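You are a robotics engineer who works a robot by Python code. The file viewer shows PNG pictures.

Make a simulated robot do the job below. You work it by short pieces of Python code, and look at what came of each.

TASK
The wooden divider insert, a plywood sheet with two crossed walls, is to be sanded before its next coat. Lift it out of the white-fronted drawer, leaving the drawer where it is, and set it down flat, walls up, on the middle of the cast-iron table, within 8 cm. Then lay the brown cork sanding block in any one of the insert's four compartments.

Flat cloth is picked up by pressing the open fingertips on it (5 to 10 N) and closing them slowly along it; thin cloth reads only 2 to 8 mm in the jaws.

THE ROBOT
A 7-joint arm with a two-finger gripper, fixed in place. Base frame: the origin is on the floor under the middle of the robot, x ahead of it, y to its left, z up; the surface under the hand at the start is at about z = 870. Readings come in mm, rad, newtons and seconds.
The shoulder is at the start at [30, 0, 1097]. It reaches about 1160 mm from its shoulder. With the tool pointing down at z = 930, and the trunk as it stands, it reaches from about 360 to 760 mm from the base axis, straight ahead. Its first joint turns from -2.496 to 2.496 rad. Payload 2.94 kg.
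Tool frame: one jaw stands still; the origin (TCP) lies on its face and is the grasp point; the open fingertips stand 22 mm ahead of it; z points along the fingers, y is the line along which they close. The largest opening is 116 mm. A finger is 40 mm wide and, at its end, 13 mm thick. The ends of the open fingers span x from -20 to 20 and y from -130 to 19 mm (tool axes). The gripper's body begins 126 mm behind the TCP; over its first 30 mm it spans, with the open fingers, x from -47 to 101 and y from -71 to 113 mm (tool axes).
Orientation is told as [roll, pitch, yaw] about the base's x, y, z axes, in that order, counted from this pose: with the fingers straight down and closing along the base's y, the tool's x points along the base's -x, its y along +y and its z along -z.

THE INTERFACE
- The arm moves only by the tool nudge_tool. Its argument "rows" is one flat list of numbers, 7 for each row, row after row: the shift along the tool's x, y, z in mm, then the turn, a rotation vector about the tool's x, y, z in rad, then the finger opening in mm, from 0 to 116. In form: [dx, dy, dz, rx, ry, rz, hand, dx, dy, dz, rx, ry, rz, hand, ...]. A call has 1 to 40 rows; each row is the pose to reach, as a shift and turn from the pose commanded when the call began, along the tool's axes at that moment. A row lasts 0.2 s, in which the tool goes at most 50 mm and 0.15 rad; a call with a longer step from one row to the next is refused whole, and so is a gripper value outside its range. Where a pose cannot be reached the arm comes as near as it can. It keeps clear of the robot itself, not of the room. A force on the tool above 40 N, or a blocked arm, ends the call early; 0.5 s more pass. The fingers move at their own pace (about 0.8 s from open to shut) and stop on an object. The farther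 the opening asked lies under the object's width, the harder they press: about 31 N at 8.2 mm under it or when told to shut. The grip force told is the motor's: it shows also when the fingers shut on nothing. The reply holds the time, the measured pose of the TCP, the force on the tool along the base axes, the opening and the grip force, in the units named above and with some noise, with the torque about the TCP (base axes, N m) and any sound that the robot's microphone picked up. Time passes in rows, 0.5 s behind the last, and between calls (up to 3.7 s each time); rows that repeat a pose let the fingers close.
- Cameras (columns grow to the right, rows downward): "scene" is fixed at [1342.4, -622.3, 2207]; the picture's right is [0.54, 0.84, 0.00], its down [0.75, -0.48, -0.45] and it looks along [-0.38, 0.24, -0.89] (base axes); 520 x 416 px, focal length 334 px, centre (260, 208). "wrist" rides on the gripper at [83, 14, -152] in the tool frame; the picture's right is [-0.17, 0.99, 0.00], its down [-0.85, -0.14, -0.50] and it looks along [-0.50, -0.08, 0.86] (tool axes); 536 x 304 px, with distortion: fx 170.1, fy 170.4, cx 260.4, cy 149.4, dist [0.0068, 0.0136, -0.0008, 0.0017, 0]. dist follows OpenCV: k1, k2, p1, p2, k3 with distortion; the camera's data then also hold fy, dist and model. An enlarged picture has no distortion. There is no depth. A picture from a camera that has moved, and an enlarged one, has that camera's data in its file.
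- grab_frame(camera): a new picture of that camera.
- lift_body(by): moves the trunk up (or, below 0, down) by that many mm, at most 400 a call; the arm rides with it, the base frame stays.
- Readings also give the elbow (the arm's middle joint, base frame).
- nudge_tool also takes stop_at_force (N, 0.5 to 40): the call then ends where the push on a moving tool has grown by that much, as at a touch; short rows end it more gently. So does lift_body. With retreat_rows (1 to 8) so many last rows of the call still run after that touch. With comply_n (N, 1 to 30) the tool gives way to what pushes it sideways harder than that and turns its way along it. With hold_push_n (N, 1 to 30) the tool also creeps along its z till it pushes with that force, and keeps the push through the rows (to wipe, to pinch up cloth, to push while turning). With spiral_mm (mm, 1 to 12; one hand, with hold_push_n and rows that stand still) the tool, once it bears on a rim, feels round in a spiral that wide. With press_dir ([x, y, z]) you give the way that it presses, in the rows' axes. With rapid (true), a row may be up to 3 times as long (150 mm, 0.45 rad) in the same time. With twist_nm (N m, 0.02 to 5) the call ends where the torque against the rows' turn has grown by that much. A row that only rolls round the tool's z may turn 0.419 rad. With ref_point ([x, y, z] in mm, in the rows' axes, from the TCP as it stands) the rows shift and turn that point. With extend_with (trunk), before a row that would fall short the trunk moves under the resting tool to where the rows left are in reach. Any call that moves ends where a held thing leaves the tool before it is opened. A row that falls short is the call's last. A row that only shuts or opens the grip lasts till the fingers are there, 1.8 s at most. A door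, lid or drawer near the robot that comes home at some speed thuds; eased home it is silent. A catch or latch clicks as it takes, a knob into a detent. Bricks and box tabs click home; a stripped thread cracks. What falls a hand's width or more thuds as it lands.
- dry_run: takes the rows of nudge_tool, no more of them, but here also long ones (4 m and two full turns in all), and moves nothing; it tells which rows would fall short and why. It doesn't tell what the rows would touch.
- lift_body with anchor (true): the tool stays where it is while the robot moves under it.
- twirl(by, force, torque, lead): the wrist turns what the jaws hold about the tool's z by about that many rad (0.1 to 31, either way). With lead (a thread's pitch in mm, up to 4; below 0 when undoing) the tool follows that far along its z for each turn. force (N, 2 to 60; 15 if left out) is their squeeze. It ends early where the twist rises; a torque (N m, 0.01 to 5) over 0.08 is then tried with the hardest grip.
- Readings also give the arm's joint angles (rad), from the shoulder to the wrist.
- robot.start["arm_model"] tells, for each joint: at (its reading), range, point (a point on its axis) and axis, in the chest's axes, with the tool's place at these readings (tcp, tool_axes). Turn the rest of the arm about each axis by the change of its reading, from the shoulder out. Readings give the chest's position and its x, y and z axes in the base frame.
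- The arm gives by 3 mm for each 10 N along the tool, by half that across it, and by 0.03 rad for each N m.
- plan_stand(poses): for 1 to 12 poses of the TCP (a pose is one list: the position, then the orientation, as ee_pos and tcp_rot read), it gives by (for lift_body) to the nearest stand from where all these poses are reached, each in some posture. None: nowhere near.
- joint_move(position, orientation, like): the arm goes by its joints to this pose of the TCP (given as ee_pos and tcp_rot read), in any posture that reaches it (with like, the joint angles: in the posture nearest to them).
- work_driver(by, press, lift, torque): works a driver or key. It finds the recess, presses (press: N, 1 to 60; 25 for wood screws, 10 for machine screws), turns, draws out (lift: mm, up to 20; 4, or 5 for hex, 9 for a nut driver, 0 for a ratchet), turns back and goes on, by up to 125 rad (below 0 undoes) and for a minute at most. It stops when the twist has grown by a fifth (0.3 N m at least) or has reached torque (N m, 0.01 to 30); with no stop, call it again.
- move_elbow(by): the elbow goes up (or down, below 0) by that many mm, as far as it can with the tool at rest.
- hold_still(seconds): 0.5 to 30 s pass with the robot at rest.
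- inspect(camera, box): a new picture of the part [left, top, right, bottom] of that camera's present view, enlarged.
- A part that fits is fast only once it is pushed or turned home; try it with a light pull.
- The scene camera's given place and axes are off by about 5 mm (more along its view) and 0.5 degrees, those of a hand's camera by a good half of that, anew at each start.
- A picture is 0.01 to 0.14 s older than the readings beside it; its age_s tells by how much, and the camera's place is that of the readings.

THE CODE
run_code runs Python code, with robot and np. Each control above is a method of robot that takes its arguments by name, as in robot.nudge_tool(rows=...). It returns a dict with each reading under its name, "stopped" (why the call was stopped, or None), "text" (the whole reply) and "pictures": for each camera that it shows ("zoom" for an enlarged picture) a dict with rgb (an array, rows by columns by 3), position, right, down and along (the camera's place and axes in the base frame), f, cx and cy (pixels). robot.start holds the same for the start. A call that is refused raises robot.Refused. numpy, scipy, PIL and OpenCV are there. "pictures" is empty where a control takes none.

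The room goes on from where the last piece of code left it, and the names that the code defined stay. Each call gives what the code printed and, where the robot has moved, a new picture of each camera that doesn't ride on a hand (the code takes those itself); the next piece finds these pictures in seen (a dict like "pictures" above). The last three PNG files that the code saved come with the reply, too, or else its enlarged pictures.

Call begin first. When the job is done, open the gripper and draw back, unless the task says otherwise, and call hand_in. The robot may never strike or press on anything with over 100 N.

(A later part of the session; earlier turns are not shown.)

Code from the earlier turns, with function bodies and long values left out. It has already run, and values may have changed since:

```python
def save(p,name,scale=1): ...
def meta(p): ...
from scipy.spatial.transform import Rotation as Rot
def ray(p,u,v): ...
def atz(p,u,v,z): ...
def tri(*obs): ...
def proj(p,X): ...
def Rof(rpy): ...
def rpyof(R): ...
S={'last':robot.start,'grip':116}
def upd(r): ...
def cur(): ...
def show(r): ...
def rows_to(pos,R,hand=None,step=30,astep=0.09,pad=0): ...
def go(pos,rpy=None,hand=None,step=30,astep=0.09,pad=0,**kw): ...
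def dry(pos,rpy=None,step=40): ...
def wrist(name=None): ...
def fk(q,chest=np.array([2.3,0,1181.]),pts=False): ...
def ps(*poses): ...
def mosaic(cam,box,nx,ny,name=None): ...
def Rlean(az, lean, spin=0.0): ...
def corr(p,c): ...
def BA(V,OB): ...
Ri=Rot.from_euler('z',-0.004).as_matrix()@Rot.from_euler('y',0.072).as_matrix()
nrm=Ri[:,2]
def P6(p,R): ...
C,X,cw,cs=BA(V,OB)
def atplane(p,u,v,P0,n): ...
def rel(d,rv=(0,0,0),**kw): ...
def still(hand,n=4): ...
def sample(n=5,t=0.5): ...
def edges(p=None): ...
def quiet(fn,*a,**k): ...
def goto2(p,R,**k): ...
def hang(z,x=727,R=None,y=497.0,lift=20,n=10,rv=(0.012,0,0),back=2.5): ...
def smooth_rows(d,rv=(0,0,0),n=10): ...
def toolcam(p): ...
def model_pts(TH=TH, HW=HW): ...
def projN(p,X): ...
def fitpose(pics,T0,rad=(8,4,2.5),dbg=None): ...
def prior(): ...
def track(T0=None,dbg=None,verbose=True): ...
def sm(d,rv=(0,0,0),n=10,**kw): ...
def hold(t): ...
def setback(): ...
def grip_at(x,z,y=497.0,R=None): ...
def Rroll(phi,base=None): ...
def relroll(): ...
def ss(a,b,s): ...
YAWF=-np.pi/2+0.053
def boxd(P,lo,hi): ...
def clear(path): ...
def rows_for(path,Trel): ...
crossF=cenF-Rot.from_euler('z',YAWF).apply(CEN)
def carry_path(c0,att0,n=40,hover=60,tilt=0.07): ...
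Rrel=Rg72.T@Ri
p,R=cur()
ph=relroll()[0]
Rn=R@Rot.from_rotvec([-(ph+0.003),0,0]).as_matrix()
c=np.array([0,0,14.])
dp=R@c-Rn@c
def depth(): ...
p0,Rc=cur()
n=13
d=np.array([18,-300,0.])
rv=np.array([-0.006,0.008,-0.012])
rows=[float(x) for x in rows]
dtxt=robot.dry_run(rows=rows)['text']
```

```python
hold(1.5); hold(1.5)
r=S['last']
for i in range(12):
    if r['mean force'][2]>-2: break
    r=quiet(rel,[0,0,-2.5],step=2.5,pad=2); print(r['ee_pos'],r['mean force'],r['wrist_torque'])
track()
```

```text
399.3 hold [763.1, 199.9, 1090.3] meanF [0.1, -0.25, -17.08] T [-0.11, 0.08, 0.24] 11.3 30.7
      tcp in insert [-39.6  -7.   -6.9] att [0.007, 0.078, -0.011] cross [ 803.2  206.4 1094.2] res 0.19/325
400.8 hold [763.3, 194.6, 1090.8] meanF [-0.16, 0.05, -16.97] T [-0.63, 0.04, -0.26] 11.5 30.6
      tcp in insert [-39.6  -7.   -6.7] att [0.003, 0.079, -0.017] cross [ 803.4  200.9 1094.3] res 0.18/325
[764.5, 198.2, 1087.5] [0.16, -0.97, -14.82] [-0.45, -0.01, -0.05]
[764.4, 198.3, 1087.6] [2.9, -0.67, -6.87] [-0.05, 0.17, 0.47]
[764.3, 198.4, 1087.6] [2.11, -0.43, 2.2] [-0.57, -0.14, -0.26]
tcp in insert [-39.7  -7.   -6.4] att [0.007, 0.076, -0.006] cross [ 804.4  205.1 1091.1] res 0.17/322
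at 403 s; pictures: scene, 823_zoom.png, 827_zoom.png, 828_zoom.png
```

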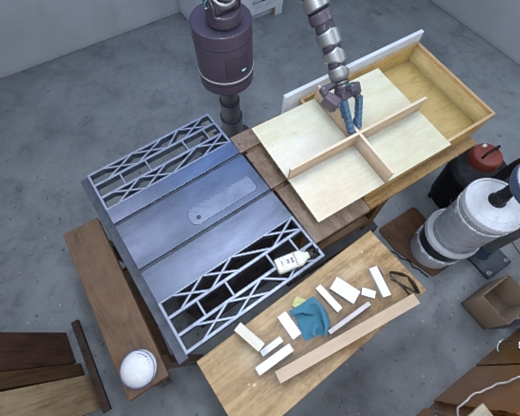

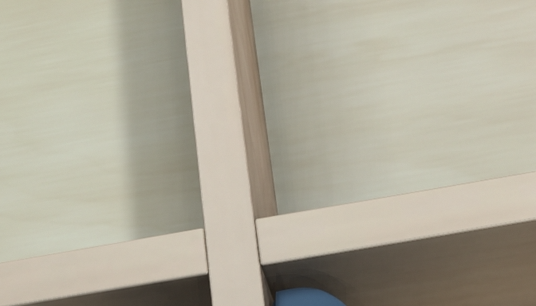

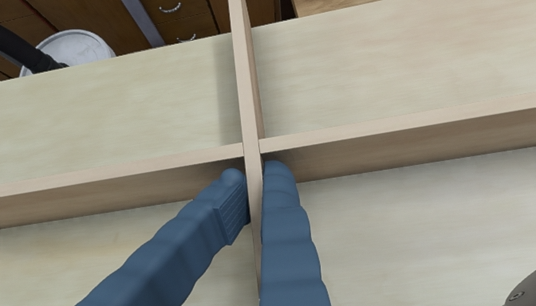

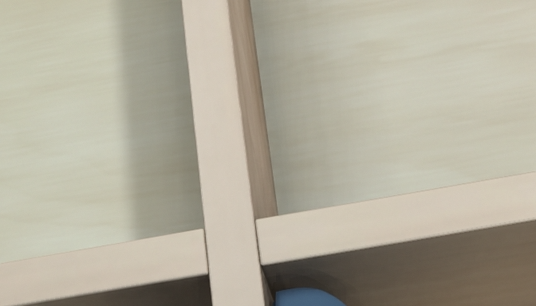

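```python
r=still(16,3); track()
r=still(30,3); track()
r=hold(2)
r=rel([0,-3,0],step=2); r=rel([-2,0,60],step=10,pad=1); track(T0=(cur()[1].T@(np.array([804.4,205.1,1091.1])-cur()[0]),cur()[1].T@Ri))
sq=mosaic('scene',[230,20,500,250],2,2,'sq.png'); sqc=corr(sq,cs)
for n in ('farL','nearL','whiteL'): print(n,proj(sqc,X[n]))
```

```text
stop None pos [ 762.6  195.9 1088. ] rot [0.0, 0.717, 3.131] F [-0.6  0.1  0.6] T [-0.01, 0.0, 0.01] gap 15.5 gf 0.0
   q [-0.023, 0.326, -0.342, 0.346, -0.744, 0.047, -1.695] elbow [409.4, 172.1, 1485.1] trunk [-395.0, 95.0]
tcp in insert [-41.1  -7.7  -7.1] att [0.005, 0.077, -0.007] cross [ 804.2  203.2 1092. ] res 0.19/322
stop None pos [ 761.8  197.4 1089.1] rot [0.0, 0.717, 3.131] F [-0.1 -0.1  0.2] T [0.01, 0.0, 0.0] gap 29.8 gf 0.1
   q [-0.028, 0.326, -0.34, 0.346, -0.744, 0.047, -1.698] elbow [409.4, 172.1, 1485.1] trunk [-395.0, 95.0]
tcp in insert [-41.3  -7.   -7. ] att [0.006, 0.076, -0.007] cross [ 803.5  204.1 1093. ] res 0.19/320
408.9 hold [761.8, 197.4, 1089.2] meanF [0.0, -0.06, -0.18] T [0.01, 0.02, 0.0] 29.8 0.1
      tcp in insert [-41.3  -7.1  -7. ] att [0.006, 0.076, -0.007] cross [ 803.5  204.1 1093.1] res 0.20/318
stop None pos [ 762.9  194.9 1082.8] rot [0.002, 0.717, 3.133] F [-0.1 -0.4 -0.3] T [0.0, 0.03, 0.03] gap 29.8 gf 0.2
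   q [-0.005, 0.33, -0.356, 0.342, -0.745, 0.047, -1.682] elbow [410.8, 170.2, 1481.3] trunk [-395.0, 95.0]
stop None pos [ 761.5  193.8 1142.1] rot [0.0, 0.717, 3.133] F [-0.4 -0.4  0.3] T [-0.02, -0.01, 0.01] gap 29.8 gf 0.0
   q [-0.192, 0.293, -0.18, 0.368, -0.799, 0.059, -1.834] elbow [406.9, 162.9, 1535.0] trunk [-395.0, 95.0]
tcp in insert [-48.2  -9.8  50.1] att [0.007, 0.077, -0.007] cross [ 805.8  203.6 1088.5] res 0.15/293
farL [952.5 333.5]
nearL [679.6  81.3]
whiteL [693.8  39.1]
at 412 s; pictures: scene, sq.png
```

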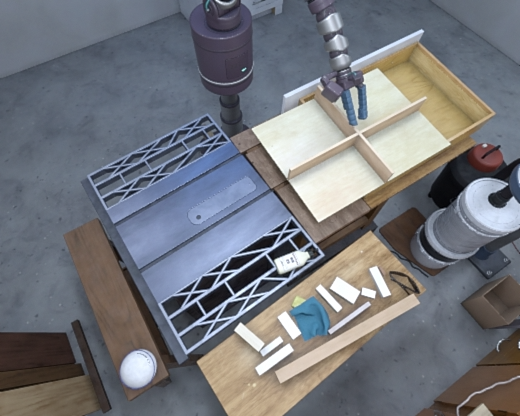

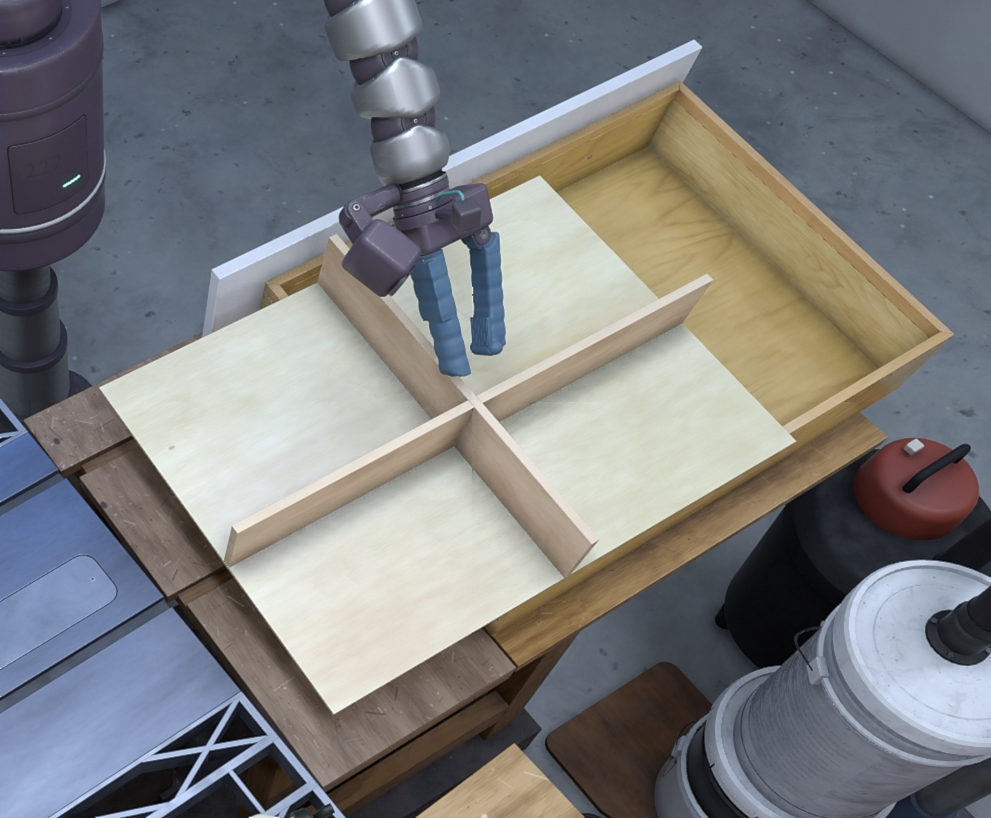

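```python
CR=np.array([803.8,204.0,1092.]); Ri2=Rot.from_euler('z',-0.011).as_matrix()@Rot.from_euler('y',0.072).as_matrix()
def carry2(c0,att0,n=32,hover=45,tilt=0.04,ztop=1135):
    out=[]
    for i in range(1,n+1):
        u=i/n; s=0.5-0.5*np.cos(np.pi*u)
        c=c0+(crossF-c0)*s; c[0]+=18*(ss(0,0.35,u)-ss(0.4,0.85,u))
        c[2]=c0[2]+(ztop-c0[2])*ss(0,0.25,u)+(crossF[2]+hover-ztop)*ss(0.52,1.0,u)
        yaw=att0[2]+(YAWF-att0[2])*ss(0.04,0.92,u)
        pitch=att0[1]*(1-ss(0.3,0.8,u)); roll=att0[0]*(1-ss(0,0.3,u))+tilt*(ss(0.05,0.35,u)-ss(0.7,1,u))
        out.append((c,Rot.from_euler('xyz',[roll,pitch,yaw]).as_matrix()))
    return out
c1=CR+[0,0,22]
pth=carry2(c1,[0,0.072,-0.011]); cl=clear(pth); print('white,rim,body,bottle,drill,table'); print(cl[::2]); print(cl.min(0))
Tnom=(-Rrel@np.array([-37,-6.5,-20]),Rrel); Rg2=Ri2@Rrel.T
up=np.array([0,0,70.])
r=go(c1+up-Rg2@Tnom[0],Rg2,step=10,pad=1)
pu=[(c+up,R) for c,R in pth]
rows=rows_for(pu,Tnom); A=np.array(rows).reshape(-1,7)
print('max step',np.linalg.norm(np.diff(A[:,:3],axis=0),axis=1).max(),np.linalg.norm(np.diff(A[:,3:6],axis=0),axis=1).max(),'max acc',np.linalg.norm(np.diff(A[:,:3],2,axis=0),axis=1).max()/0.04)
print(robot.dry_run(rows=rows)['text'])
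```

```text
white,rim,body,bottle,drill,table
[[ 36.5  19.3 363.   80.3 244.9 142. ]
 [ 34.8  24.7 359.   82.2 239.6 147. ]
 [ 29.6  31.5 345.4  90.5 221.5 151.5]
 [ 25.2  36.6 323.6 103.3 195.2 153. ]
 [ 23.1  37.6 294.6 115.7 183.4 150.2]
 [ 27.9  38.4 261.4 122.2 232.5 148.7]
 [ 44.9  38.7 228.4 116.9 327.2 150.2]
 [ 76.3  41.5 201.9 108.3 409.1 152.5]
 [119.1  46.2 184.  112.1 462.5 155.1]
 [170.4  49.6 176.1 108.2 484.5 149.7]
 [223.7  69.2 177.6  97.2 521.3 134.7]
 [273.6 152.7 186.5  77.2 578.7 113.3]
 [316.3 236.1 199.5  50.  641.2  90.7]
 [349.7 301.1 213.3  27.4 694.9  70. ]
 [374.3 340.7 225.4  24.1 730.4  54.1]
 [388.3 355.6 232.8  28.8 745.7  45.2]]
[ 22.5  19.3 175.8  22.3 183.4  44. ]
stop None pos [ 764.3  198.5 1167.2] rot [-0.002, 0.724, 3.131] F [ 0.5 -0.7 -0.3] T [0.02, 0.0, -0.04] gap 29.8 gf 0.0
   q [-0.255, 0.284, -0.12, 0.367, -0.815, 0.077, -1.895] elbow [400.9, 159.2, 1554.5] trunk [-395.0, 95.0]
max step 35.87263994700747 0.0804838046249159 max acc 119.21644156366627
every row is in reach
at 413 s; pictures: scene
```

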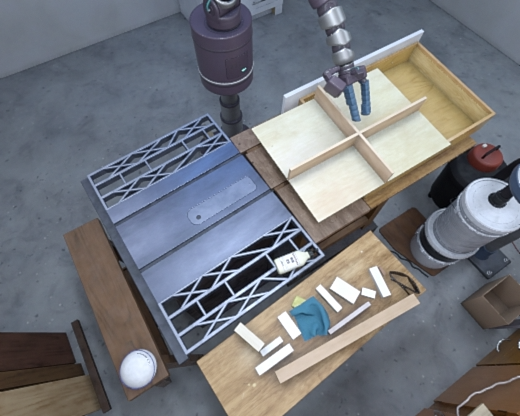

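```python
t0=S['last']['time']; r=upd(robot.nudge_tool(rows=rows)); print('carry',round(r['time']-t0,2),'nominal',32*.2+.5); show(r)
print(robot.dry_run(rows=rows_to(cur()[0]+[0,0,-130],cur()[1],step=10))['text'])
bk=pu[::-1][1:]+[(c1+up,Ri2)]
for k in range(0,32,4):
    t0=S['last']['time']; r=upd(robot.nudge_tool(rows=rows_for(bk[k:k+4],Tnom))); print(k,round(r['time']-t0,2),r['stopped'],r['ee_pos'],r['joint angles'],r['trunk travel left (down, up)'])
```

```text
carry 7.2 nominal 6.9
stop None pos [ 601.6 -514.2 1049.8] rot [0.004, 0.788, 1.625] F [0.9 0.8 0.6] T [-0.01, 0.01, -0.02] gap 29.8 gf 0.0
   q [0.799, 0.429, -0.271, 0.23, -0.869, 0.278, -1.295] elbow [437.4, -211.4, 1416.4] trunk [-395.0, 95.0]
every row is in reach
0 1.3 None [612.1, -486.5, 1073.9] [0.761, 0.403, -0.279, 0.248, -0.822, 0.272, -1.276] [-390.0, 100.0]
4 1.2 None [630.5, -406.5, 1120.9] [0.642, 0.328, -0.311, 0.321, -0.737, 0.218, -1.25] [-390.0, 100.0]
8 1.3 None [659.9, -287.7, 1173.6] [0.41, 0.257, -0.286, 0.387, -0.684, 0.162, -1.344] [-390.0, 100.0]
12 1.9 None [692.5, -151.2, 1182.0] [0.192, 0.229, -0.253, 0.422, -0.71, 0.115, -1.442] [-390.0, 100.0]
16 1.3 None [726.1, -11.8, 1190.2] [0.007, 0.227, -0.211, 0.417, -0.709, 0.093, -1.628] [-390.0, 100.0]
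20 1.5 None [752.2, 94.4, 1188.3] [-0.147, 0.246, -0.133, 0.398, -0.803, 0.082, -1.78] [-390.0, 100.0]
24 1.2 None [760.9, 171.3, 1178.5] [-0.244, 0.267, -0.106, 0.379, -0.85, 0.079, -1.864] [-390.0, 100.0]
28 2.0 None [766.5, 197.6, 1163.8] [-0.305, 0.286, -0.061, 0.361, -0.862, 0.087, -1.93] [-390.0, 100.0]
at 432 s; pictures: scene
```

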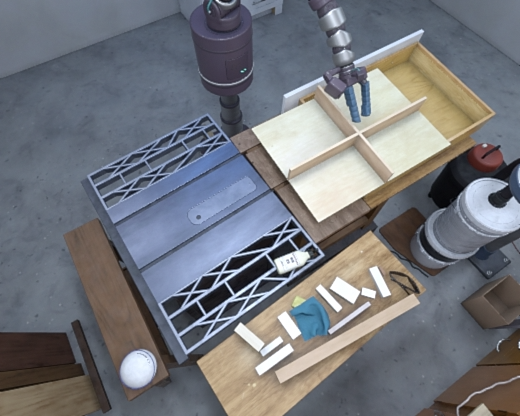

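```python
r=upd(robot.lift_body(by=-65,anchor=True)); show(r)
Rr2=Rroll(0.04,Rg2)
def tcp_for(xyz): return CR+Ri2@np.array(xyz,float)
r=goto2(tcp_for([-44,-14,42]),Rr2,step=6,astep=0.02,pad=1); show(r)
def prior2(): 
    p,R=cur(); return R.T@(CR-p),R.T@Ri2
track(prior2())
r=go(tcp_for([-43,-14,-23]),Rr2,step=5,stop_at_force=3)
r=goto2(tcp_for([-42,-13,-23]),Rr2,step=2,pad=1); show(r); track(prior2())
def tin(): return -S['T'][1].T@S['T'][0]
for k in range(3):
    e=np.array([-38,-9.5,-23])-tin()
    if abs(e).max()<1.0: break
    r=quiet(rel,Ri2@e,step=1,pad=1,stop_at_force=1.5); print(r['stopped'],r['contact_force'],r['tcp_rot']); track()
track(dbg='trk.png'); print(np.round(relroll(),3).tolist()); show(S['last'])
```

```text
stop None pos [ 767.1  197.9 1164.1] rot [-0.002, 0.712, 3.135] F [-0.1  0.4  0.2] T [0.01, 0.01, 0.01] gap 29.8 gf 0.1
   q [-0.405, 0.255, 0.037, 0.347, -0.764, 0.133, -2.175] elbow [392.6, 136.1, 1528.3] trunk [-325.0, 165.0]
stop None pos [ 762.1  191.2 1137.3] rot [-0.042, 0.723, 3.129] F [1.2 0.2 0.1] T [0.0, 0.01, 0.0] gap 29.8 gf 0.0
   q [-0.318, 0.257, -0.019, 0.374, -0.787, 0.08, -2.08] elbow [392.7, 131.3, 1514.5] trunk [-325.0, 165.0]
tcp in insert [-46.4 -13.4  44.7] att [0.009, 0.079, -0.007] cross [ 804.9  204.7 1089.2] res 0.15/289
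stop None pos [ 759.1  189.7 1072.9] rot [-0.038, 0.719, 3.129] F [-0.2 -0.7 -0.3] T [-0.03, 0.0, 0.01] gap 29.8 gf 0.0
   q [-0.152, 0.288, -0.201, 0.377, -0.756, 0.033, -1.864] elbow [405.7, 156.3, 1464.2] trunk [-325.0, 165.0]
stop None pos [ 758.3  191.7 1072.8] rot [-0.046, 0.724, 3.132] F [ 0.5 -0.7 -0.3] T [-0.03, 0.01, 0.0] gap 29.8 gf 0.1
   q [-0.147, 0.288, -0.206, 0.379, -0.756, 0.028, -1.861] elbow [404.0, 154.5, 1466.8] trunk [-325.0, 165.0]
tcp in insert [-42.2 -12.1 -24. ] att [0.005, 0.077, -0.008] cross [ 802.3  203.4 1093.5] res 0.21/296
None [-0.2, -0.2, 0.2] [-0.046, 0.723, 3.133]
tcp in insert [-39.1  -9.6 -23.1] att [0.005, 0.076, -0.006] cross [ 803.2  204.1 1094.7] res 0.20/302
None [-0.4, 0.3, -0.8] [-0.046, 0.723, 3.133]
tcp in insert [-38.3  -9.9 -22.9] att [0.005, 0.076, -0.006] cross [ 803.7  203.8 1094.3] res 0.19/301
tcp in insert [-38.3  -9.9 -22.9] att [0.005, 0.076, -0.006] cross [ 803.7  203.8 1094.4] res 0.19/302
[0.048, 0.0, 0.0]
stop None pos [ 763.7  194.3 1074.4] rot [-0.046, 0.723, 3.133] F [-0.4  0.3 -0.8] T [-0.02, 0.0, 0.0] gap 29.8 gf 0.1
   q [-0.164, 0.291, -0.185, 0.374, -0.768, 0.035, -1.876] elbow [410.5, 151.8, 1467.5] trunk [-325.0, 165.0]
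at 443 s; pictures: scene, trk.png
```

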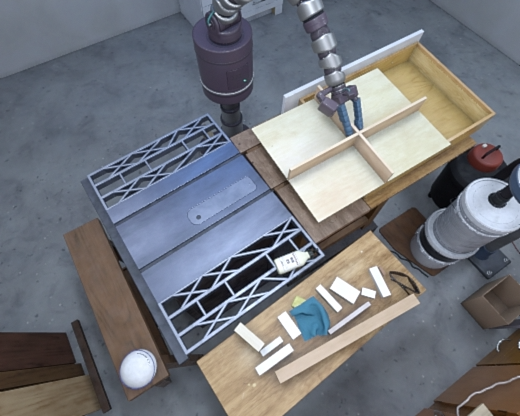

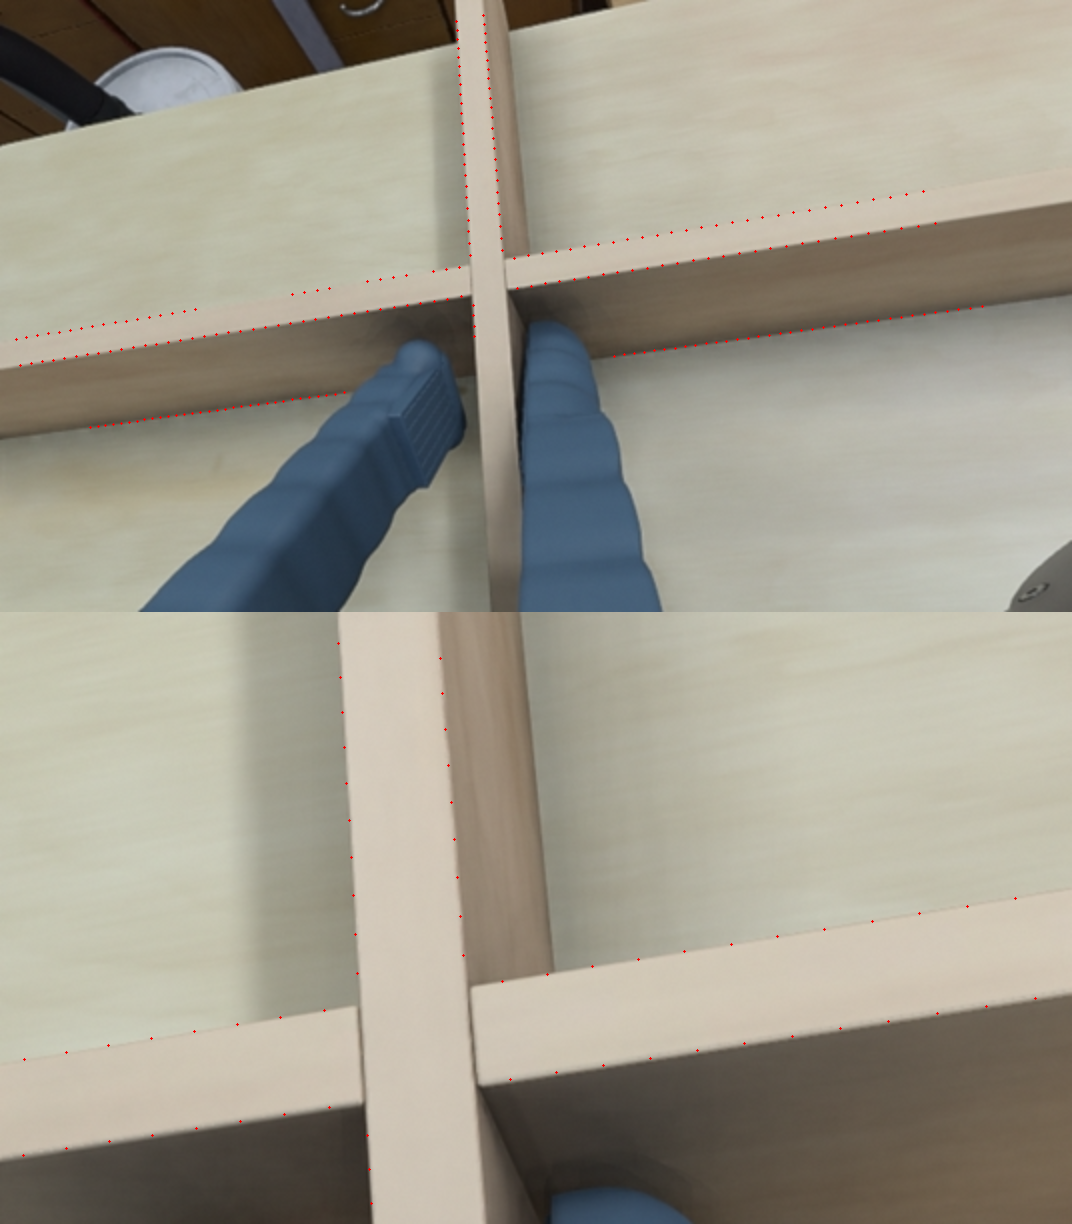

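```python
r=quiet(rel,Ri2@np.array([0.3,1.6,0]),step=1,pad=1,stop_at_force=1.5); track()
r=still(0,2); track()
tA=r['time']
r=sm([0,0,24],n=10)
for k in range(5):
    r=hold(2)
    if depth()<3 or r['mean force'][2]>-14: break
def land(maxn=30):
    r=S['last']
    for i in range(maxn):
        r=quiet(rel,[0,0,-3],step=3,pad=2)
        if r['mean force'][2]>-3: break
    print('landed',r['time'],r['ee_pos'],r['mean force'],r['wrist_torque']); track()
land()
r=still(30,3); track()
```

```text
tcp in insert [-38.   -8.3 -22.5] att [0.006, 0.076, -0.006] cross [ 804.4  204.  1094.1] res 0.19/299
stop None pos [ 764.5  196.6 1074.6] rot [-0.026, 0.721, 3.135] F [ 0.5 -1.6 -0.2] T [-0.41, 0.11, -0.38] gap 11.9 gf 30.2
   q [-0.175, 0.293, -0.185, 0.368, -0.764, 0.047, -1.871] elbow [407.1, 157.7, 1467.7] trunk [-326.0, 164.0]
tcp in insert [-38.2  -7.8 -22.3] att [0.004, 0.077, -0.006] cross [ 804.3  204.  1093.9] res 0.19/302
447.9 None pos [764.3, 193.8, 1092.4] [-0.034, 0.72, -3.134] F [1.9, -2.5, -16.0] T [-0.62, 0.13, -0.15] 11.4 30.7
      tcp in insert [-38.4  -7.1 -21.7] att [0.029, 0.075, 0.034] cross [ 804.   201.6 1111.3] res 0.19/304
449.9 hold [765.7, 197.2, 1092.3] meanF [-0.02, -0.25, -17.15] T [-0.31, 0.01, 0.06] 11.3 31.1
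      tcp in insert [-38.4  -7.1 -21.6] att [0.024, 0.076, 0.024] cross [ 805.4  204.8 1111.1] res 0.19/308
451.9 hold [765.0, 192.6, 1092.8] meanF [0.02, 0.0, -17.09] T [-0.56, 0.16, -0.41] 11.3 31.4
      tcp in insert [-38.4  -7.1 -21.4] att [0.025, 0.08, 0.022] cross [ 804.8  200.  1111.2] res 0.18/306
453.9 hold [763.9, 198.1, 1093.5] meanF [0.07, 0.04, -17.21] T [-0.06, 0.1, 0.47] 11.2 30.3
      tcp in insert [-38.4  -7.1 -21.2] att [0.029, 0.073, 0.033] cross [ 803.5  205.9 1112.1] res 0.19/306
455.9 hold [765.0, 195.2, 1092.3] meanF [0.11, -0.08, -17.24] T [-0.33, 0.05, -0.07] 11.8 30.5
      tcp in insert [-38.4  -7.1 -21.1] att [0.02, 0.081, 0.015] cross [ 804.9  202.5 1110.4] res 0.18/305
457.9 hold [764.2, 193.8, 1092.3] meanF [0.03, -0.12, -17.15] T [-0.62, 0.1, -0.12] 11.8 30.7
      tcp in insert [-38.4  -7.1 -21. ] att [0.03, 0.076, 0.035] cross [ 803.8  201.6 1110.5] res 0.18/306
landed 465.0 [765.6, 197.5, 1074.5] [3.28, -1.43, 0.44] [-0.79, 0.0, 0.01]
tcp in insert [-38.6  -7.3 -20.6] att [0.007, 0.077, 0.022] cross [ 805.5  205.5 1092.1] res 0.18/307
stop None pos [ 763.6  196.2 1072.9] rot [-0.046, 0.717, 3.131] F [-0.7  0.5 -0.1] T [-0.02, -0.03, -0.04] gap 29.5 gf 0.0
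   q [-0.182, 0.293, -0.168, 0.374, -0.791, 0.038, -1.876] elbow [407.7, 153.3, 1467.4] trunk [-326.0, 164.0]
tcp in insert [-40.4  -8.2 -22.9] att [0.007, 0.078, 0.02] cross [ 805.5  205.1 1092.7] res 0.20/297
at 466 s; pictures: scene, 914_zoom.png, 916_zoom.png, 917_zoom.png
```

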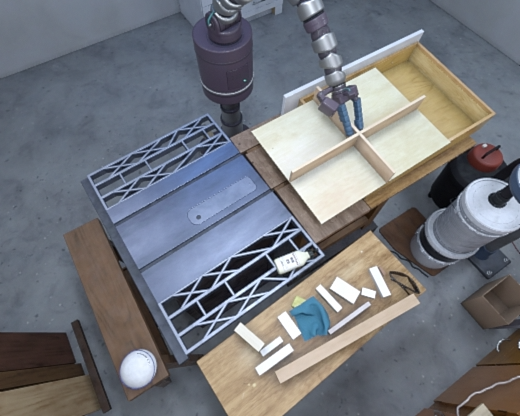

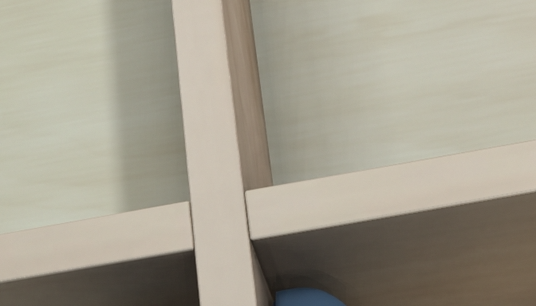

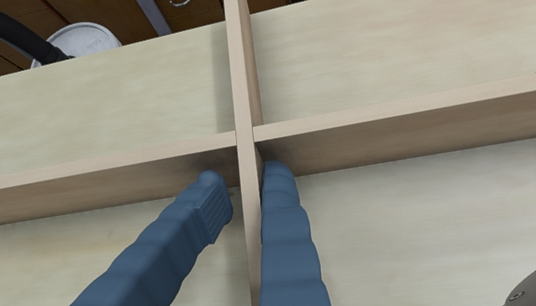

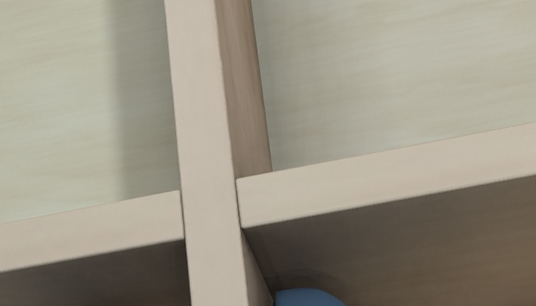

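```python
Rgood=Rof([-0.046,0.723,3.133]).T@Rot.from_euler('xyz',[0.005,0.076,-0.006]).as_matrix()
def ins_pose():
    p,R=cur(); return p+R@S['T'][0],R@S['T'][1]
r=quiet(rel,[-1,-2.5,0],step=1,pad=1); track()
for k in range(4):
    c,Rin=ins_pose(); Rw=Rin@Rgood.T; pw=c+Rin@np.array([-38.3,-9.8,-23])
    e=pw-cur()[0]; er=Rot.from_matrix(Rw@cur()[1].T).as_rotvec(); print(e,np.round(er,3).tolist())
    if abs(e).max()<0.8 and abs(er).max()<0.006: break
    r=quiet(go,pw,Rw,step=1,astep=0.01,pad=1,stop_at_force=1.5); print(r['stopped']); track()
Rin=ins_pose()[1]
r=quiet(rel,Rin@(np.array([-38,-8.3,-22.7])-tin()),step=1,pad=1,stop_at_force=1.5); track(); print(np.round(relroll(),3).tolist()); show(r)

ATTB=Rot.from_euler('xyz',[0.006,0.005,0.003]).as_matrix()   # tracker's attitude bias
def carry_u(c0,att0,u,hover=45,tilt=0.04,ztop=1137):
    s=0.5-0.5*np.cos(np.pi*u)
    c=c0+(crossF-c0)*s; c[0]+=20*(ss(0,0.35,u)-ss(0.4,0.85,u))
    c[2]=c0[2]+(ztop-c0[2])*ss(0,0.25,u)+(crossF[2]+hover-ztop)*ss(0.53,1.0,u)
    yaw=att0[2]+(YAWF-att0[2])*ss(0.04,0.92,u)
    pitch=att0[1]*(1-ss(0.3,0.8,u)); roll=att0[0]*(1-ss(0,0.3,u))+tilt*(ss(0.0,0.3,u)-ss(0.7,1,u))
    return c,Rot.from_euler('xyz',[roll,pitch,yaw]).as_matrix()
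c,Rin=ins_pose(); a0=Rot.from_matrix(Rin@ATTB.T).as_euler('xyz')+[0.02,0,0.03]
cl=clear([carry_u(c+[0,0,20],a0,i/32) for i in range(1,33)]); print(a0.tolist(),cl.min(0))
```

```text
tcp in insert [-40.5 -10.3 -23.6] att [0.007, 0.078, 0.02] cross [ 804.4  204.3 1094. ] res 0.18/296
[2.2 0.5 0.5] [0.002, -0.004, 0.028]
None
tcp in insert [-38.8  -9.5 -22.1] att [0.007, 0.076, 0.023] cross [ 805.4  204.4 1093.5] res 0.20/302
[ 0.4 -0.3 -0.9] [0.001, 0.006, 0.002]
None
tcp in insert [-38.3 -11.7 -22.5] att [0.008, 0.077, 0.023] cross [ 805.   204.3 1092. ] res 0.19/298
[-0.   1.9 -0.5] [-0.003, -0.003, 0.001]
None
tcp in insert [-38.7  -8.4 -24.2] att [0.006, 0.075, 0.02] cross [ 805.   203.8 1092.8] res 0.19/297
[ 0.5 -1.4  1.1] [0.003, 0.003, 0.001]
None
tcp in insert [-36.8 -11.4 -23. ] att [0.008, 0.076, 0.022] cross [ 804.8  204.5 1093.3] res 0.18/299
tcp in insert [-39.1  -8.5 -21.8] att [0.008, 0.077, 0.022] cross [ 805.4  204.3 1093. ] res 0.19/301
[0.053, 0.0, -0.003]
stop stopped in row 5: the force on the tool changed by as much as was asked; the commanded pose now lies on the row's line, as far along as the tool got pos [ 764.9  195.1 1074.2] rot [-0.052, 0.717, -3.12] F [-0.5 -2.   1.4] T [-0.03, -0.02, -0.01] gap 29.5 gf 0.0
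   q [-0.195, 0.293, -0.136, 0.375, -0.829, 0.031, -1.909] elbow [413.2, 141.7, 1470.2] trunk [-326.0, 164.0]
[0.021656305801502587, 0.07183175712638601, 0.04920237199581394] [ 21.   17.  179.9  22.7 188.7  44. ]
at 473 s; pictures: scene, 933_zoom.png, 935_zoom.png, 936_zoom.png
```

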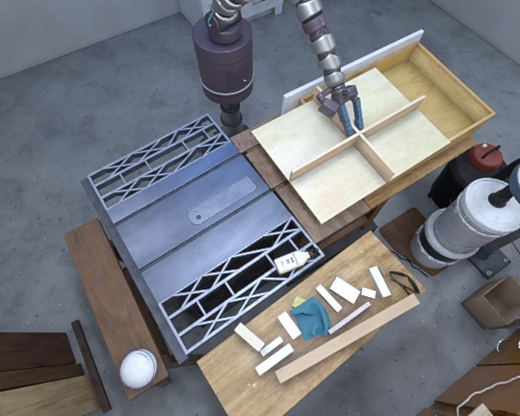

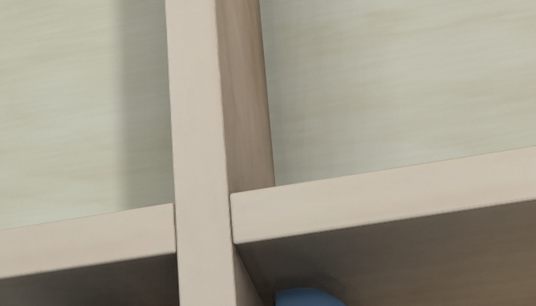

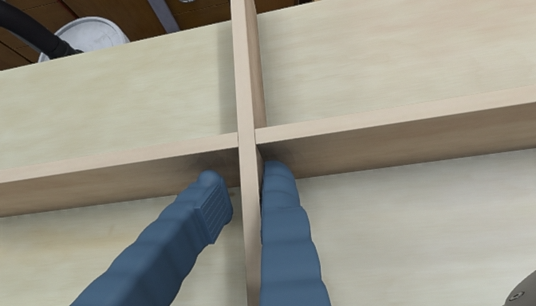

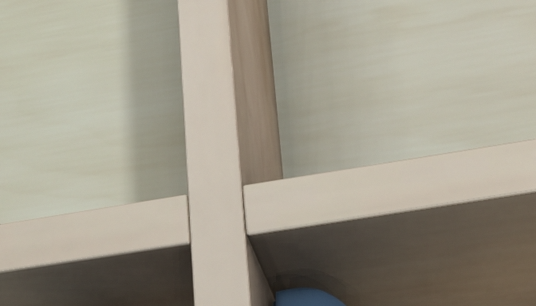

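```python
r=still(0,2); track()
r=sm([3,0,26],n=10); d1=depth()
r=hold(1.5); d2=depth()
ok=(not r['stopped']) and d2>15 and d1-d2<1.5 and r['mean force'][2]<-15
print('ok',ok,d1,d2)
if not ok:
    land(); still(30,3)
else:
    Tg=(S['T'][0],S['T'][1]); c0,Rin=ins_pose()
    Rtrue=Rin@ATTB.T; Tg=(S['T'][0],cur()[1].T@Rtrue); a0=Rot.from_matrix(Rtrue).as_euler('xyz')
    us=np.arange(1,33)/32; pth=[carry_u(c0,a0,u) for u in us]; print('clear',clear(pth).min(0))
    rows=rows_for(pth,Tg); dtxt=robot.dry_run(rows=rows)['text']; print(dtxt)
    if 'every row' not in dtxt or clear(pth).min()<10:
        land(); still(30,3)
    else:
        r=upd(robot.nudge_tool(rows=rows)); print(r['text']); track()
        for tries in range(3):
            c,Rin=ins_pose()
            if np.linalg.norm((c-crossF)[:2])<25 or r['contact_force'][2]>-8: break
            uu=np.linspace(0,1,201); u0=uu[np.argmin([np.linalg.norm(carry_u(c0,a0,u)[0][:2]-c[:2]) for u in uu])]
            n=int(min(40,np.ceil(32*(1-u0)*1.25)+3)); tau=np.arange(1,n+1)/n
            w=np.where(tau<0.3,tau**2/0.6,tau-0.15)/0.85
            r=upd(robot.nudge_tool(rows=rows_for([carry_u(c0,a0,u0+(1-u0)*x) for x in w],Tg))); print('resumed',u0,r['stopped']); show(r); track()
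        c,Rin=ins_pose()
        if np.linalg.norm((c-crossF)[:2])<25:
            a=Rot.from_matrix(Rin@ATTB.T).as_euler('xyz')
            rv=Rot.from_matrix(Rot.from_euler('z',YAWF).as_matrix()@(Rin@ATTB.T).T).as_rotvec(); print('level by',np.round(rv,3).tolist())
            r=sm(np.r_[(crossF-c)[:2],978-c[2]],rv=np.clip(rv,-0.15,0.15),n=6)
            r=rel([0,0,-14],step=4,stop_at_force=2); track()
            land()
sq=mosaic('scene',[60,100,350,380],2,2,'sq.png')
```

```text
stop None pos [ 764.8  195.6 1074.3] rot [-0.031, 0.716, -3.123] F [ 0.5  0.2 -0.1] T [-0.33, 0.05, -0.42] gap 11.8 gf 30.6
   q [-0.201, 0.293, -0.14, 0.372, -0.824, 0.04, -1.902] elbow [410.4, 149.2, 1468.9] trunk [-326.0, 164.0]
tcp in insert [-39.3  -7.9 -21.6] att [0.004, 0.076, 0.018] cross [ 805.5  204.2 1092.8] res 0.19/308
476.4 None pos [770.1, 194.1, 1095.2] [-0.039, 0.711, -3.1] F [1.4, -1.4, -17.2] T [-0.62, 0.13, -0.13] 11.8 31.2
      tcp in insert [-39.5  -7.1 -20.9] att [0.033, 0.08, 0.071] cross [ 810.6  203.4 1113.1] res 0.19/305
477.9 hold [770.3, 194.6, 1095.3] meanF [0.16, -0.16, -17.2] T [-0.52, 0.11, -0.28] 11.8 30.7
      tcp in insert [-39.5  -7.1 -20.8] att [0.023, 0.081, 0.046] cross [ 811.   203.1 1113. ] res 0.18/307
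ok True 20.861762168641345 20.81572001499851
clear [ 28.6  16.9 181.   22.5 184.   44. ]
every row is in reach
time: 485.5
ee_pos: [612.6, -509.8, 969.5]
tcp_rot: [-0.017, 0.771, 1.641]
contact_force: [0.1, 0.8, -17.6]
wrist_torque: [0.09, 0.12, 0.59]
finger_gap: 11.8
grip_force: 31.0
joint angles: [0.812, 0.436, -0.276, 0.225, -0.873, 0.265, -1.3]
elbow: [440.1, -215.2, 1341.4]
joints allow a turn about the tool's z of: [4.538, -1.571]
trunk travel left (down, up): [-326.0, 164.0]
chest position: [2.9, -3.3, 1231.0]
chest axes: [[1.0, 0.0002, -0.0034], [-0.0002, 1.0, 0.0024], [0.0034, -0.0024, 1.0]]
stops so far: 2, the hardest at 50 N
tcp in insert [-40.9  -7.2 -13.2] att [0.013, 0.059, -1.487] cross [ 623.1 -550.7  980.4] res 0.17/326
level by [-0.054, 0.003, -0.028]
487.3 None pos [603.6, -507.6, 967.3] [-0.023, 0.821, 1.618] F [-0.5, 1.8, -18.9] T [-0.16, -0.2, 0.95] 11.5 31.0
      tcp in insert [-41.1  -7.1 -11.8] att [0.016, 0.041, -1.506] cross [ 613.2 -548.6  977.5] res 0.18/328
stop stopped in row 1: the force on the tool changed by as much as was asked; the commanded pose now lies on the row's line, as far along as the tool got pos [ 596.4 -513.2  970.5] rot [0.014, 0.815, 1.604] F [ -0.9  -0.8 -17.4] T [-0.09, 0.06, -0.19] gap 11.5 gf 31.3
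   q [0.824, 0.443, -0.297, 0.223, -0.906, 0.293, -1.225] elbow [441.0, -209.9, 1337.2] trunk [-325.0, 165.0]
tcp in insert [-41.3  -7.2  -9.6] att [-0.007, 0.052, -1.547] cross [ 604.6 -554.8  977.9] res 0.18/332
landed 493.9 [595.7, -513.9, 958.1] [-2.49, -1.41, 5.07] [0.34, -0.31, 0.39]
tcp in insert [-41.5  -7.2  -7.8] att [0.002, 0.012, -1.533] cross [ 604.4 -555.2  965.4] res 0.18/330
at 494 s; pictures: scene, sq.png
```

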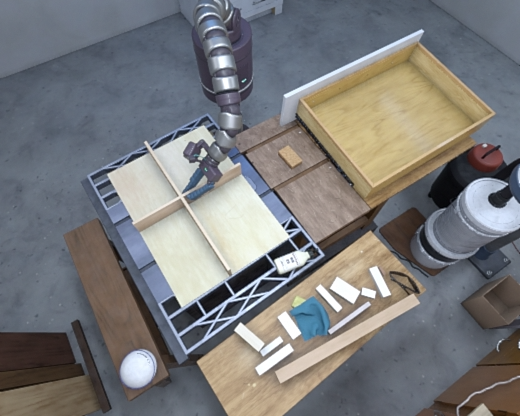

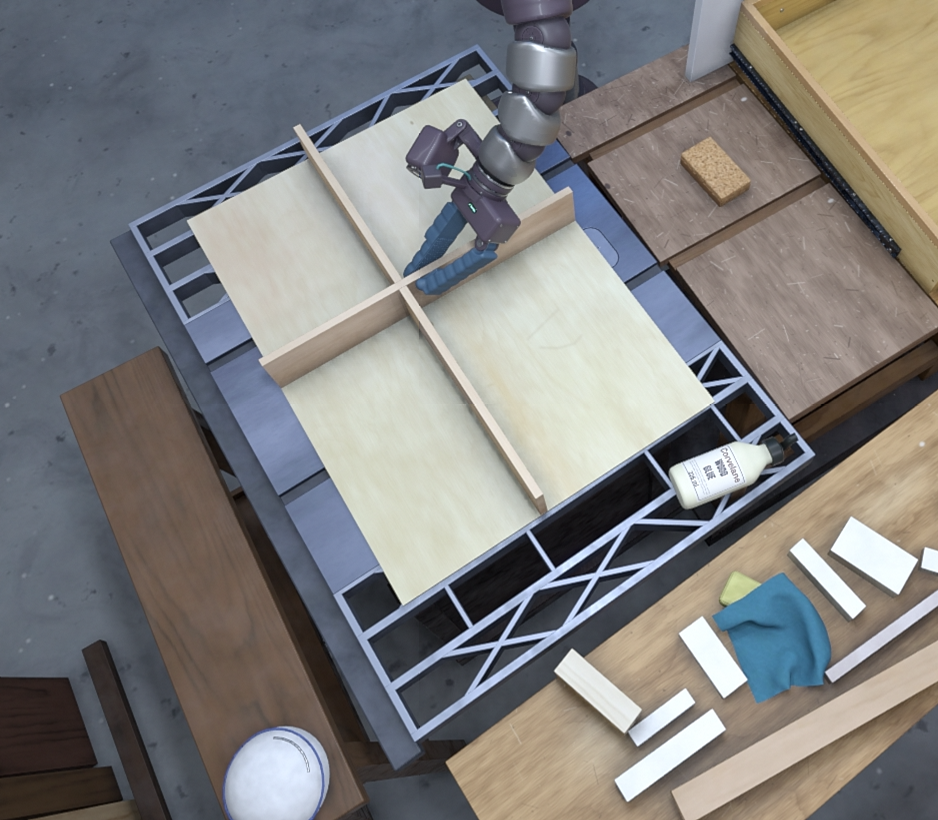

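```python
sqc=corr(sq,cs)
T4=np.array([atz(sqc,*uv,878) for uv in [(129,224),(478,45),(815,452),(418,740)]]); I4=np.array([atz(sqc,*uv,884) for uv in [(188,220),(466,79),(712,402),(401,604)]])
print(T4,T4.mean(0)); print(I4,I4.mean(0)); print('offset',I4.mean(0)-T4.mean(0),'bottle',atz(sqc,669,470,898))
r=hold(0.5)
```

```text
[[ 224.  -870.9  878. ]
 [ 187.6 -217.5  878. ]
 [1115.3 -163.3  878. ]
 [1156.  -815.3  878. ]] [ 670.7 -516.8  878. ]
[[ 271.7 -786.9  884. ]
 [ 250.2 -273.3  884. ]
 [ 975.5 -247.4  884. ]
 [ 995.7 -759.8  884. ]] [ 623.3 -516.8  884. ]
offset [-47.5  -0.1   6. ] bottle [1032.2 -359.8  898. ]
494.4 hold [595.7, -513.9, 958.1] meanF [-2.2, -1.19, 4.93] T [0.41, -0.38, 0.43] 11.6 31.0
      tcp in insert [-41.5  -7.2  -7.8] att [0.002, 0.013, -1.533] cross [ 604.4 -555.2  965.4] res 0.17/327
at 494 s; pictures: scene, 971_zoom.png, 972_zoom.png
```

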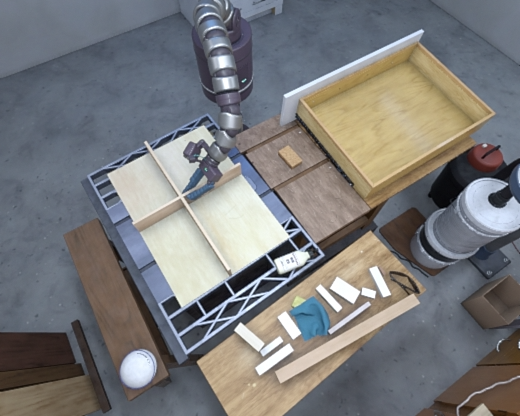

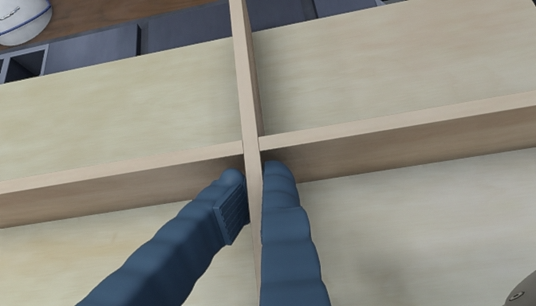

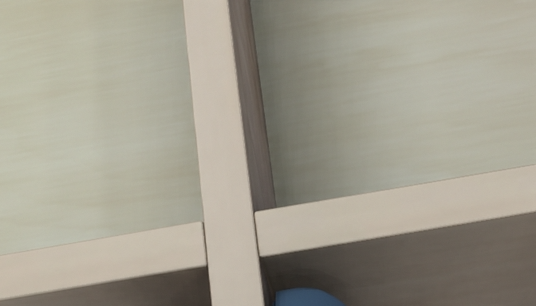

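```python
r=quiet(rel,[0,0,1.5],step=2,pad=1)
r=still(30,3); track()
Rin=ins_pose()[1]
r=quiet(rel,Rin@np.array([-1,-4,0]),step=1,pad=1); track()
for k in range(3):
    c,Rin=ins_pose(); Rw=Rin@Rroll(0.0,Rgood.T); Rw=Rw@Rot.from_rotvec([-0.015,0,0]).as_matrix(); pw=c+Rin@np.array([-39,-11.5,-22])
    e=pw-cur()[0]; er=Rot.from_matrix(Rw@cur()[1].T).as_rotvec(); print(e,np.round(er,3).tolist())
    if abs(e).max()<1.5 and abs(er).max()<0.008: break
    r=quiet(go,pw,Rw,step=2,astep=0.01,pad=1,stop_at_force=2); print(r['stopped']); track((cur()[1].T@(c-cur()[0]),cur()[1].T@Rin))
r=quiet(rel,Rin@np.array([0,-8-tin()[1],0]),step=1,pad=1,stop_at_force=1.5); track(); print(np.round(relroll(),3).tolist()); show(r)
```

```text
stop None pos [ 595.5 -513.   959.4] rot [0.004, 0.809, 1.611] F [-0.3  0.2 -0.5] T [0.03, -0.03, 0.04] gap 29.6 gf 0.0
   q [0.833, 0.447, -0.298, 0.227, -0.93, 0.283, -1.201] elbow [436.8, -214.0, 1327.6] trunk [-325.0, 165.0]
tcp in insert [-41.7  -7.8  -7.1] att [0.001, 0.012, -1.533] cross [ 604.9 -554.5  966.1] res 0.17/324
tcp in insert [-41.5 -10.5 -13.6] att [0.003, 0.015, -1.533] cross [ 604.3 -554.3  966.4] res 0.18/316
[-0.9 -2.4 -8.5] [0.029, -0.025, 0.019]
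None
tcp in insert [-38.6 -12.  -22.9] att [0.002, 0.013, -1.532] cross [ 604.4 -553.7  966.2] res 0.19/305
[0.5 0.5 0.9] [-0.0, -0.003, 0.001]
tcp in insert [-38.3  -8.  -22.6] att [0.003, 0.012, -1.531] cross [ 604.4 -553.1  966.8] res 0.19/307
[0.032, 0.0, -0.0]
stop stopped in row 5: the force on the tool changed by as much as was asked; the commanded pose now lies on the row's line, as far along as the tool got pos [ 594.9 -514.8  944.7] rot [-0.027, 0.787, 1.61] F [ 0.2 -0.4  0.7] T [0.01, -0.01, 0.01] gap 29.6 gf 0.0
   q [0.848, 0.452, -0.295, 0.232, -0.956, 0.264, -1.182] elbow [434.7, -221.0, 1318.5] trunk [-325.0, 165.0]
at 502 s; pictures: scene, 983_zoom.png, 985_zoom.png, 986_zoom.png
```

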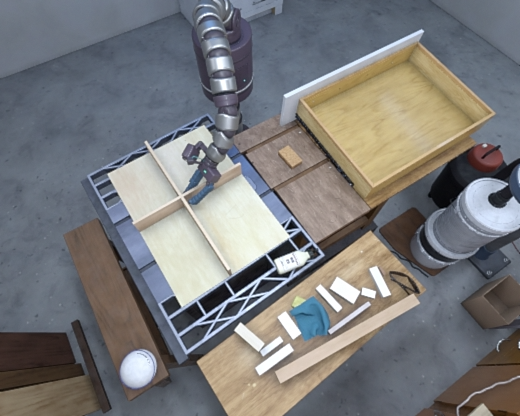

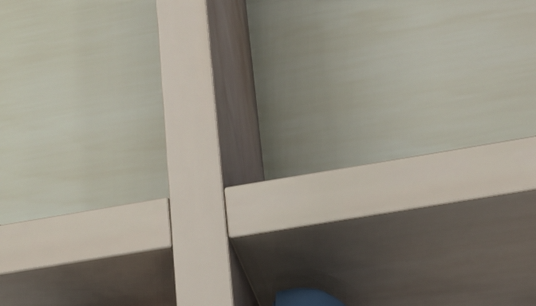

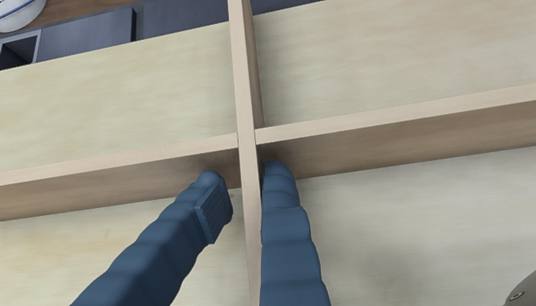

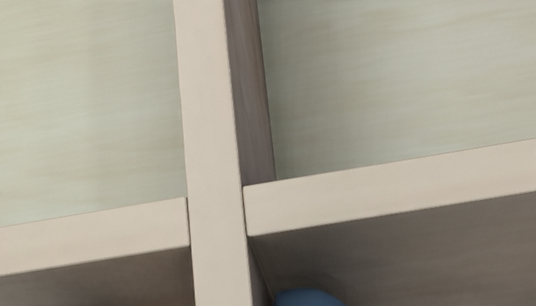

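```python
r=still(0,2); track()
r=sm([0,0,17],n=8)
c,Rin=ins_pose()
rv=Rot.from_matrix(Rot.from_euler('z',YAWF-0.005).as_matrix()@(Rin@ATTB.T).T).as_rotvec(); print(np.round(rv,3).tolist())
r=sm(np.r_[np.array([627,-545])-c[:2],0],rv=np.clip(rv,-0.03,0.03),n=9)
land()
r=still(32,3); track()
Rin=ins_pose()[1]
r=quiet(rel,Rin@np.array([-2,-4,2]),step=2,pad=1)
r=rel([0,5,110],step=12,pad=1)
sq=mosaic('scene',[60,100,350,380],2,2,'sq.png')
```

```text
stop None pos [ 595.1 -516.1  945.2] rot [-0.01, 0.783, 1.608] F [ 0.8 -1.1  0.1] T [0.08, 0.34, -0.42] gap 11.6 gf 31.2
   q [0.834, 0.456, -0.286, 0.225, -0.942, 0.272, -1.208] elbow [438.7, -220.2, 1318.3] trunk [-325.0, 165.0]
tcp in insert [-37.8  -7.5 -21.5] att [0.001, 0.015, -1.534] cross [ 604.  -554.   966.1] res 0.17/307
504.9 None pos [594.0, -514.2, 956.8] [-0.023, 0.785, 1.631] F [0.6, -0.1, -17.0] T [0.13, 0.19, 0.31] 11.6 31.2
      tcp in insert [-38.   -7.2 -20.8] att [0.015, 0.011, -1.494] cross [ 603.8 -551.7  977.3] res 0.17/305
[-0.007, 0.008, -0.026]
507.3 None pos [619.1, -509.1, 960.5] [-0.006, 0.793, 1.594] F [-3.4, 0.8, -18.1] T [-0.12, -0.31, 1.25] 11.1 31.0
      tcp in insert [-38.3  -7.4 -18.9] att [0.0, 0.023, -1.547] cross [ 627.5 -547.6  978.6] res 0.16/316
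landed 513.4 [617.7, -509.1, 950.0] [-2.25, -0.44, 4.62] [0.16, 0.71, -0.15]
tcp in insert [-38.5  -7.4 -15.7] att [0.0, 0.012, -1.542] cross [ 626.2 -547.6  965.2] res 0.17/320
stop None pos [ 616.9 -507.9  950.9] rot [-0.002, 0.793, 1.602] F [-2.   0.5  0.2] T [0.0, -0.04, 0.08] gap 31.6 gf 0.1
   q [0.782, 0.471, -0.26, 0.194, -0.922, 0.3, -1.272] elbow [449.7, -215.5, 1310.4] trunk [-325.0, 165.0]
tcp in insert [-39.   -7.4 -14.6] att [0.0, 0.014, -1.539] cross [ 625.5 -546.9  964.9] res 0.17/314
stop None pos [ 613.8 -503.8 1054.2] rot [-0.006, 0.795, 1.599] F [ 0.5  0.2 -0.9] T [-0.02, 0.02, -0.01] gap 31.6 gf 0.0
   q [0.689, 0.389, -0.208, 0.236, -0.791, 0.297, -1.403] elbow [441.7, -192.2, 1404.4] trunk [-325.0, 165.0]
at 519 s; pictures: scene, sq.png
```

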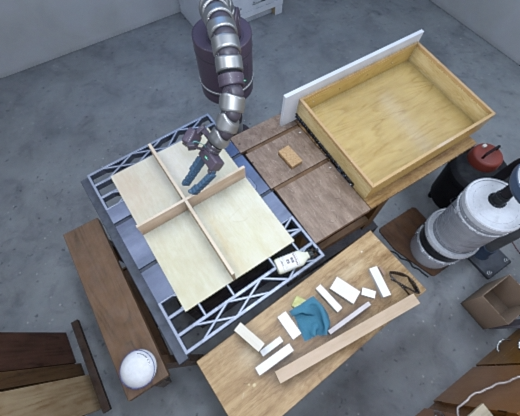

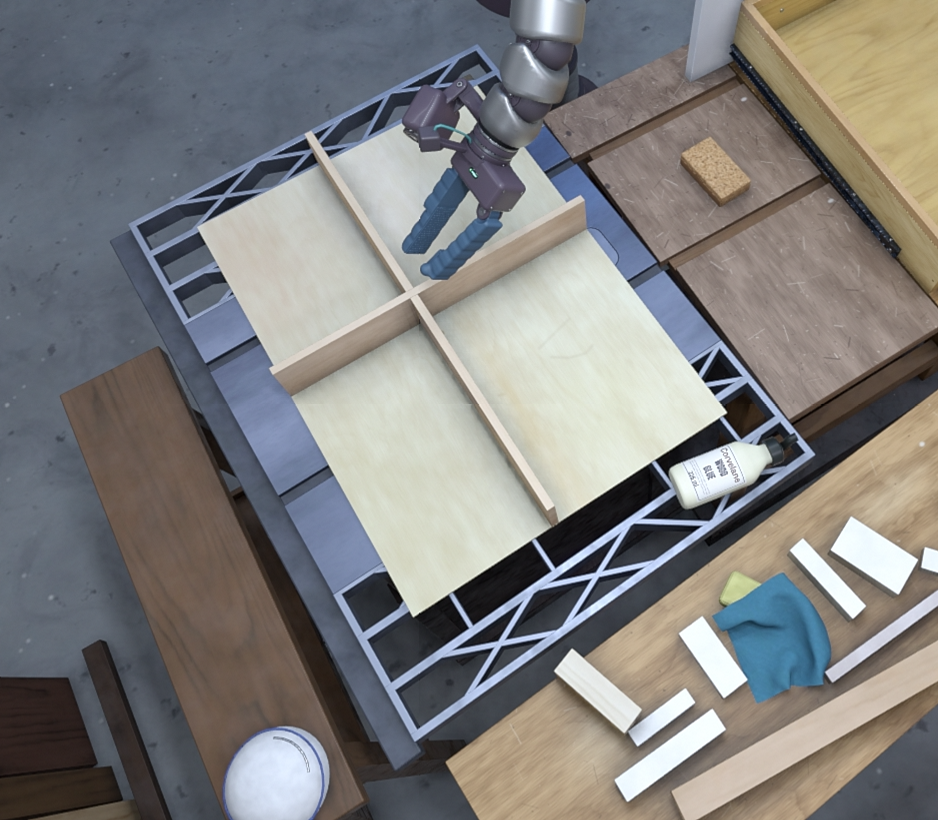

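```python
sqc=corr(sq,cs)
I3=np.array([atz(sqc,*uv,884) for uv in [(198,228),(726,412),(414,616)]]); IC=(I3[0]+I3[1])/2; print('insert centre',IC,'offset',IC-T4.mean(0))
r=go([615,-420,1120],Rlean(-1.0,0.5,np.pi-0.9),hand=90,step=25,astep=0.12)
dry([620,-120,1090],[0,0,0.4])
r=go([620,-120,1090],[0,0,0.4],step=25,astep=0.12)
r=go([625,10,1030],[0,0,0.065],step=20,astep=0.08,pad=1)
mF=mosaic('wrist',[130,20,400,220],2,2,'mF.png')
sq2=robot.inspect(camera='scene',box=[240,60,350,190])['pictures']['zoom'];save(sq2,'sq2.png',2)
```

```text
insert centre [ 646.8 -508.7  884. ] offset [-23.9   8.    6. ]
stop None pos [ 613.  -417.2 1122.9] rot [-0.411, 0.302, 1.171] F [ 0.2 -0.2  0.8] T [0.01, 0.06, -0.01] gap 90.5 gf 0.1
   q [0.487, 0.267, 0.024, 0.328, -0.456, 0.204, -1.445] elbow [372.1, -195.2, 1522.0] trunk [-325.0, 165.0]
every row is in reach
stop None pos [ 619.7 -123.2 1090.3] rot [0.004, 0.0, 0.403] F [ 0.3  0.8 -0.3] T [0.03, 0.04, -0.05] gap 90.5 gf 0.2
   q [0.161, 0.286, 0.038, 0.279, -0.051, 0.387, -0.6] elbow [426.8, -84.4, 1519.3] trunk [-325.0, 165.0]
stop None pos [ 624.6   12.5 1027.3] rot [-0.002, 0.001, 0.067] F [ 0.2  0.2 -0.1] T [-0.03, -0.02, -0.03] gap 90.5 gf 0.1
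   q [0.038, 0.305, -0.054, 0.309, 0.075, 0.328, -0.063] elbow [447.3, 12.1, 1483.8] trunk [-325.0, 165.0]
at 526 s; pictures: scene, mF.png, sq2.png
```

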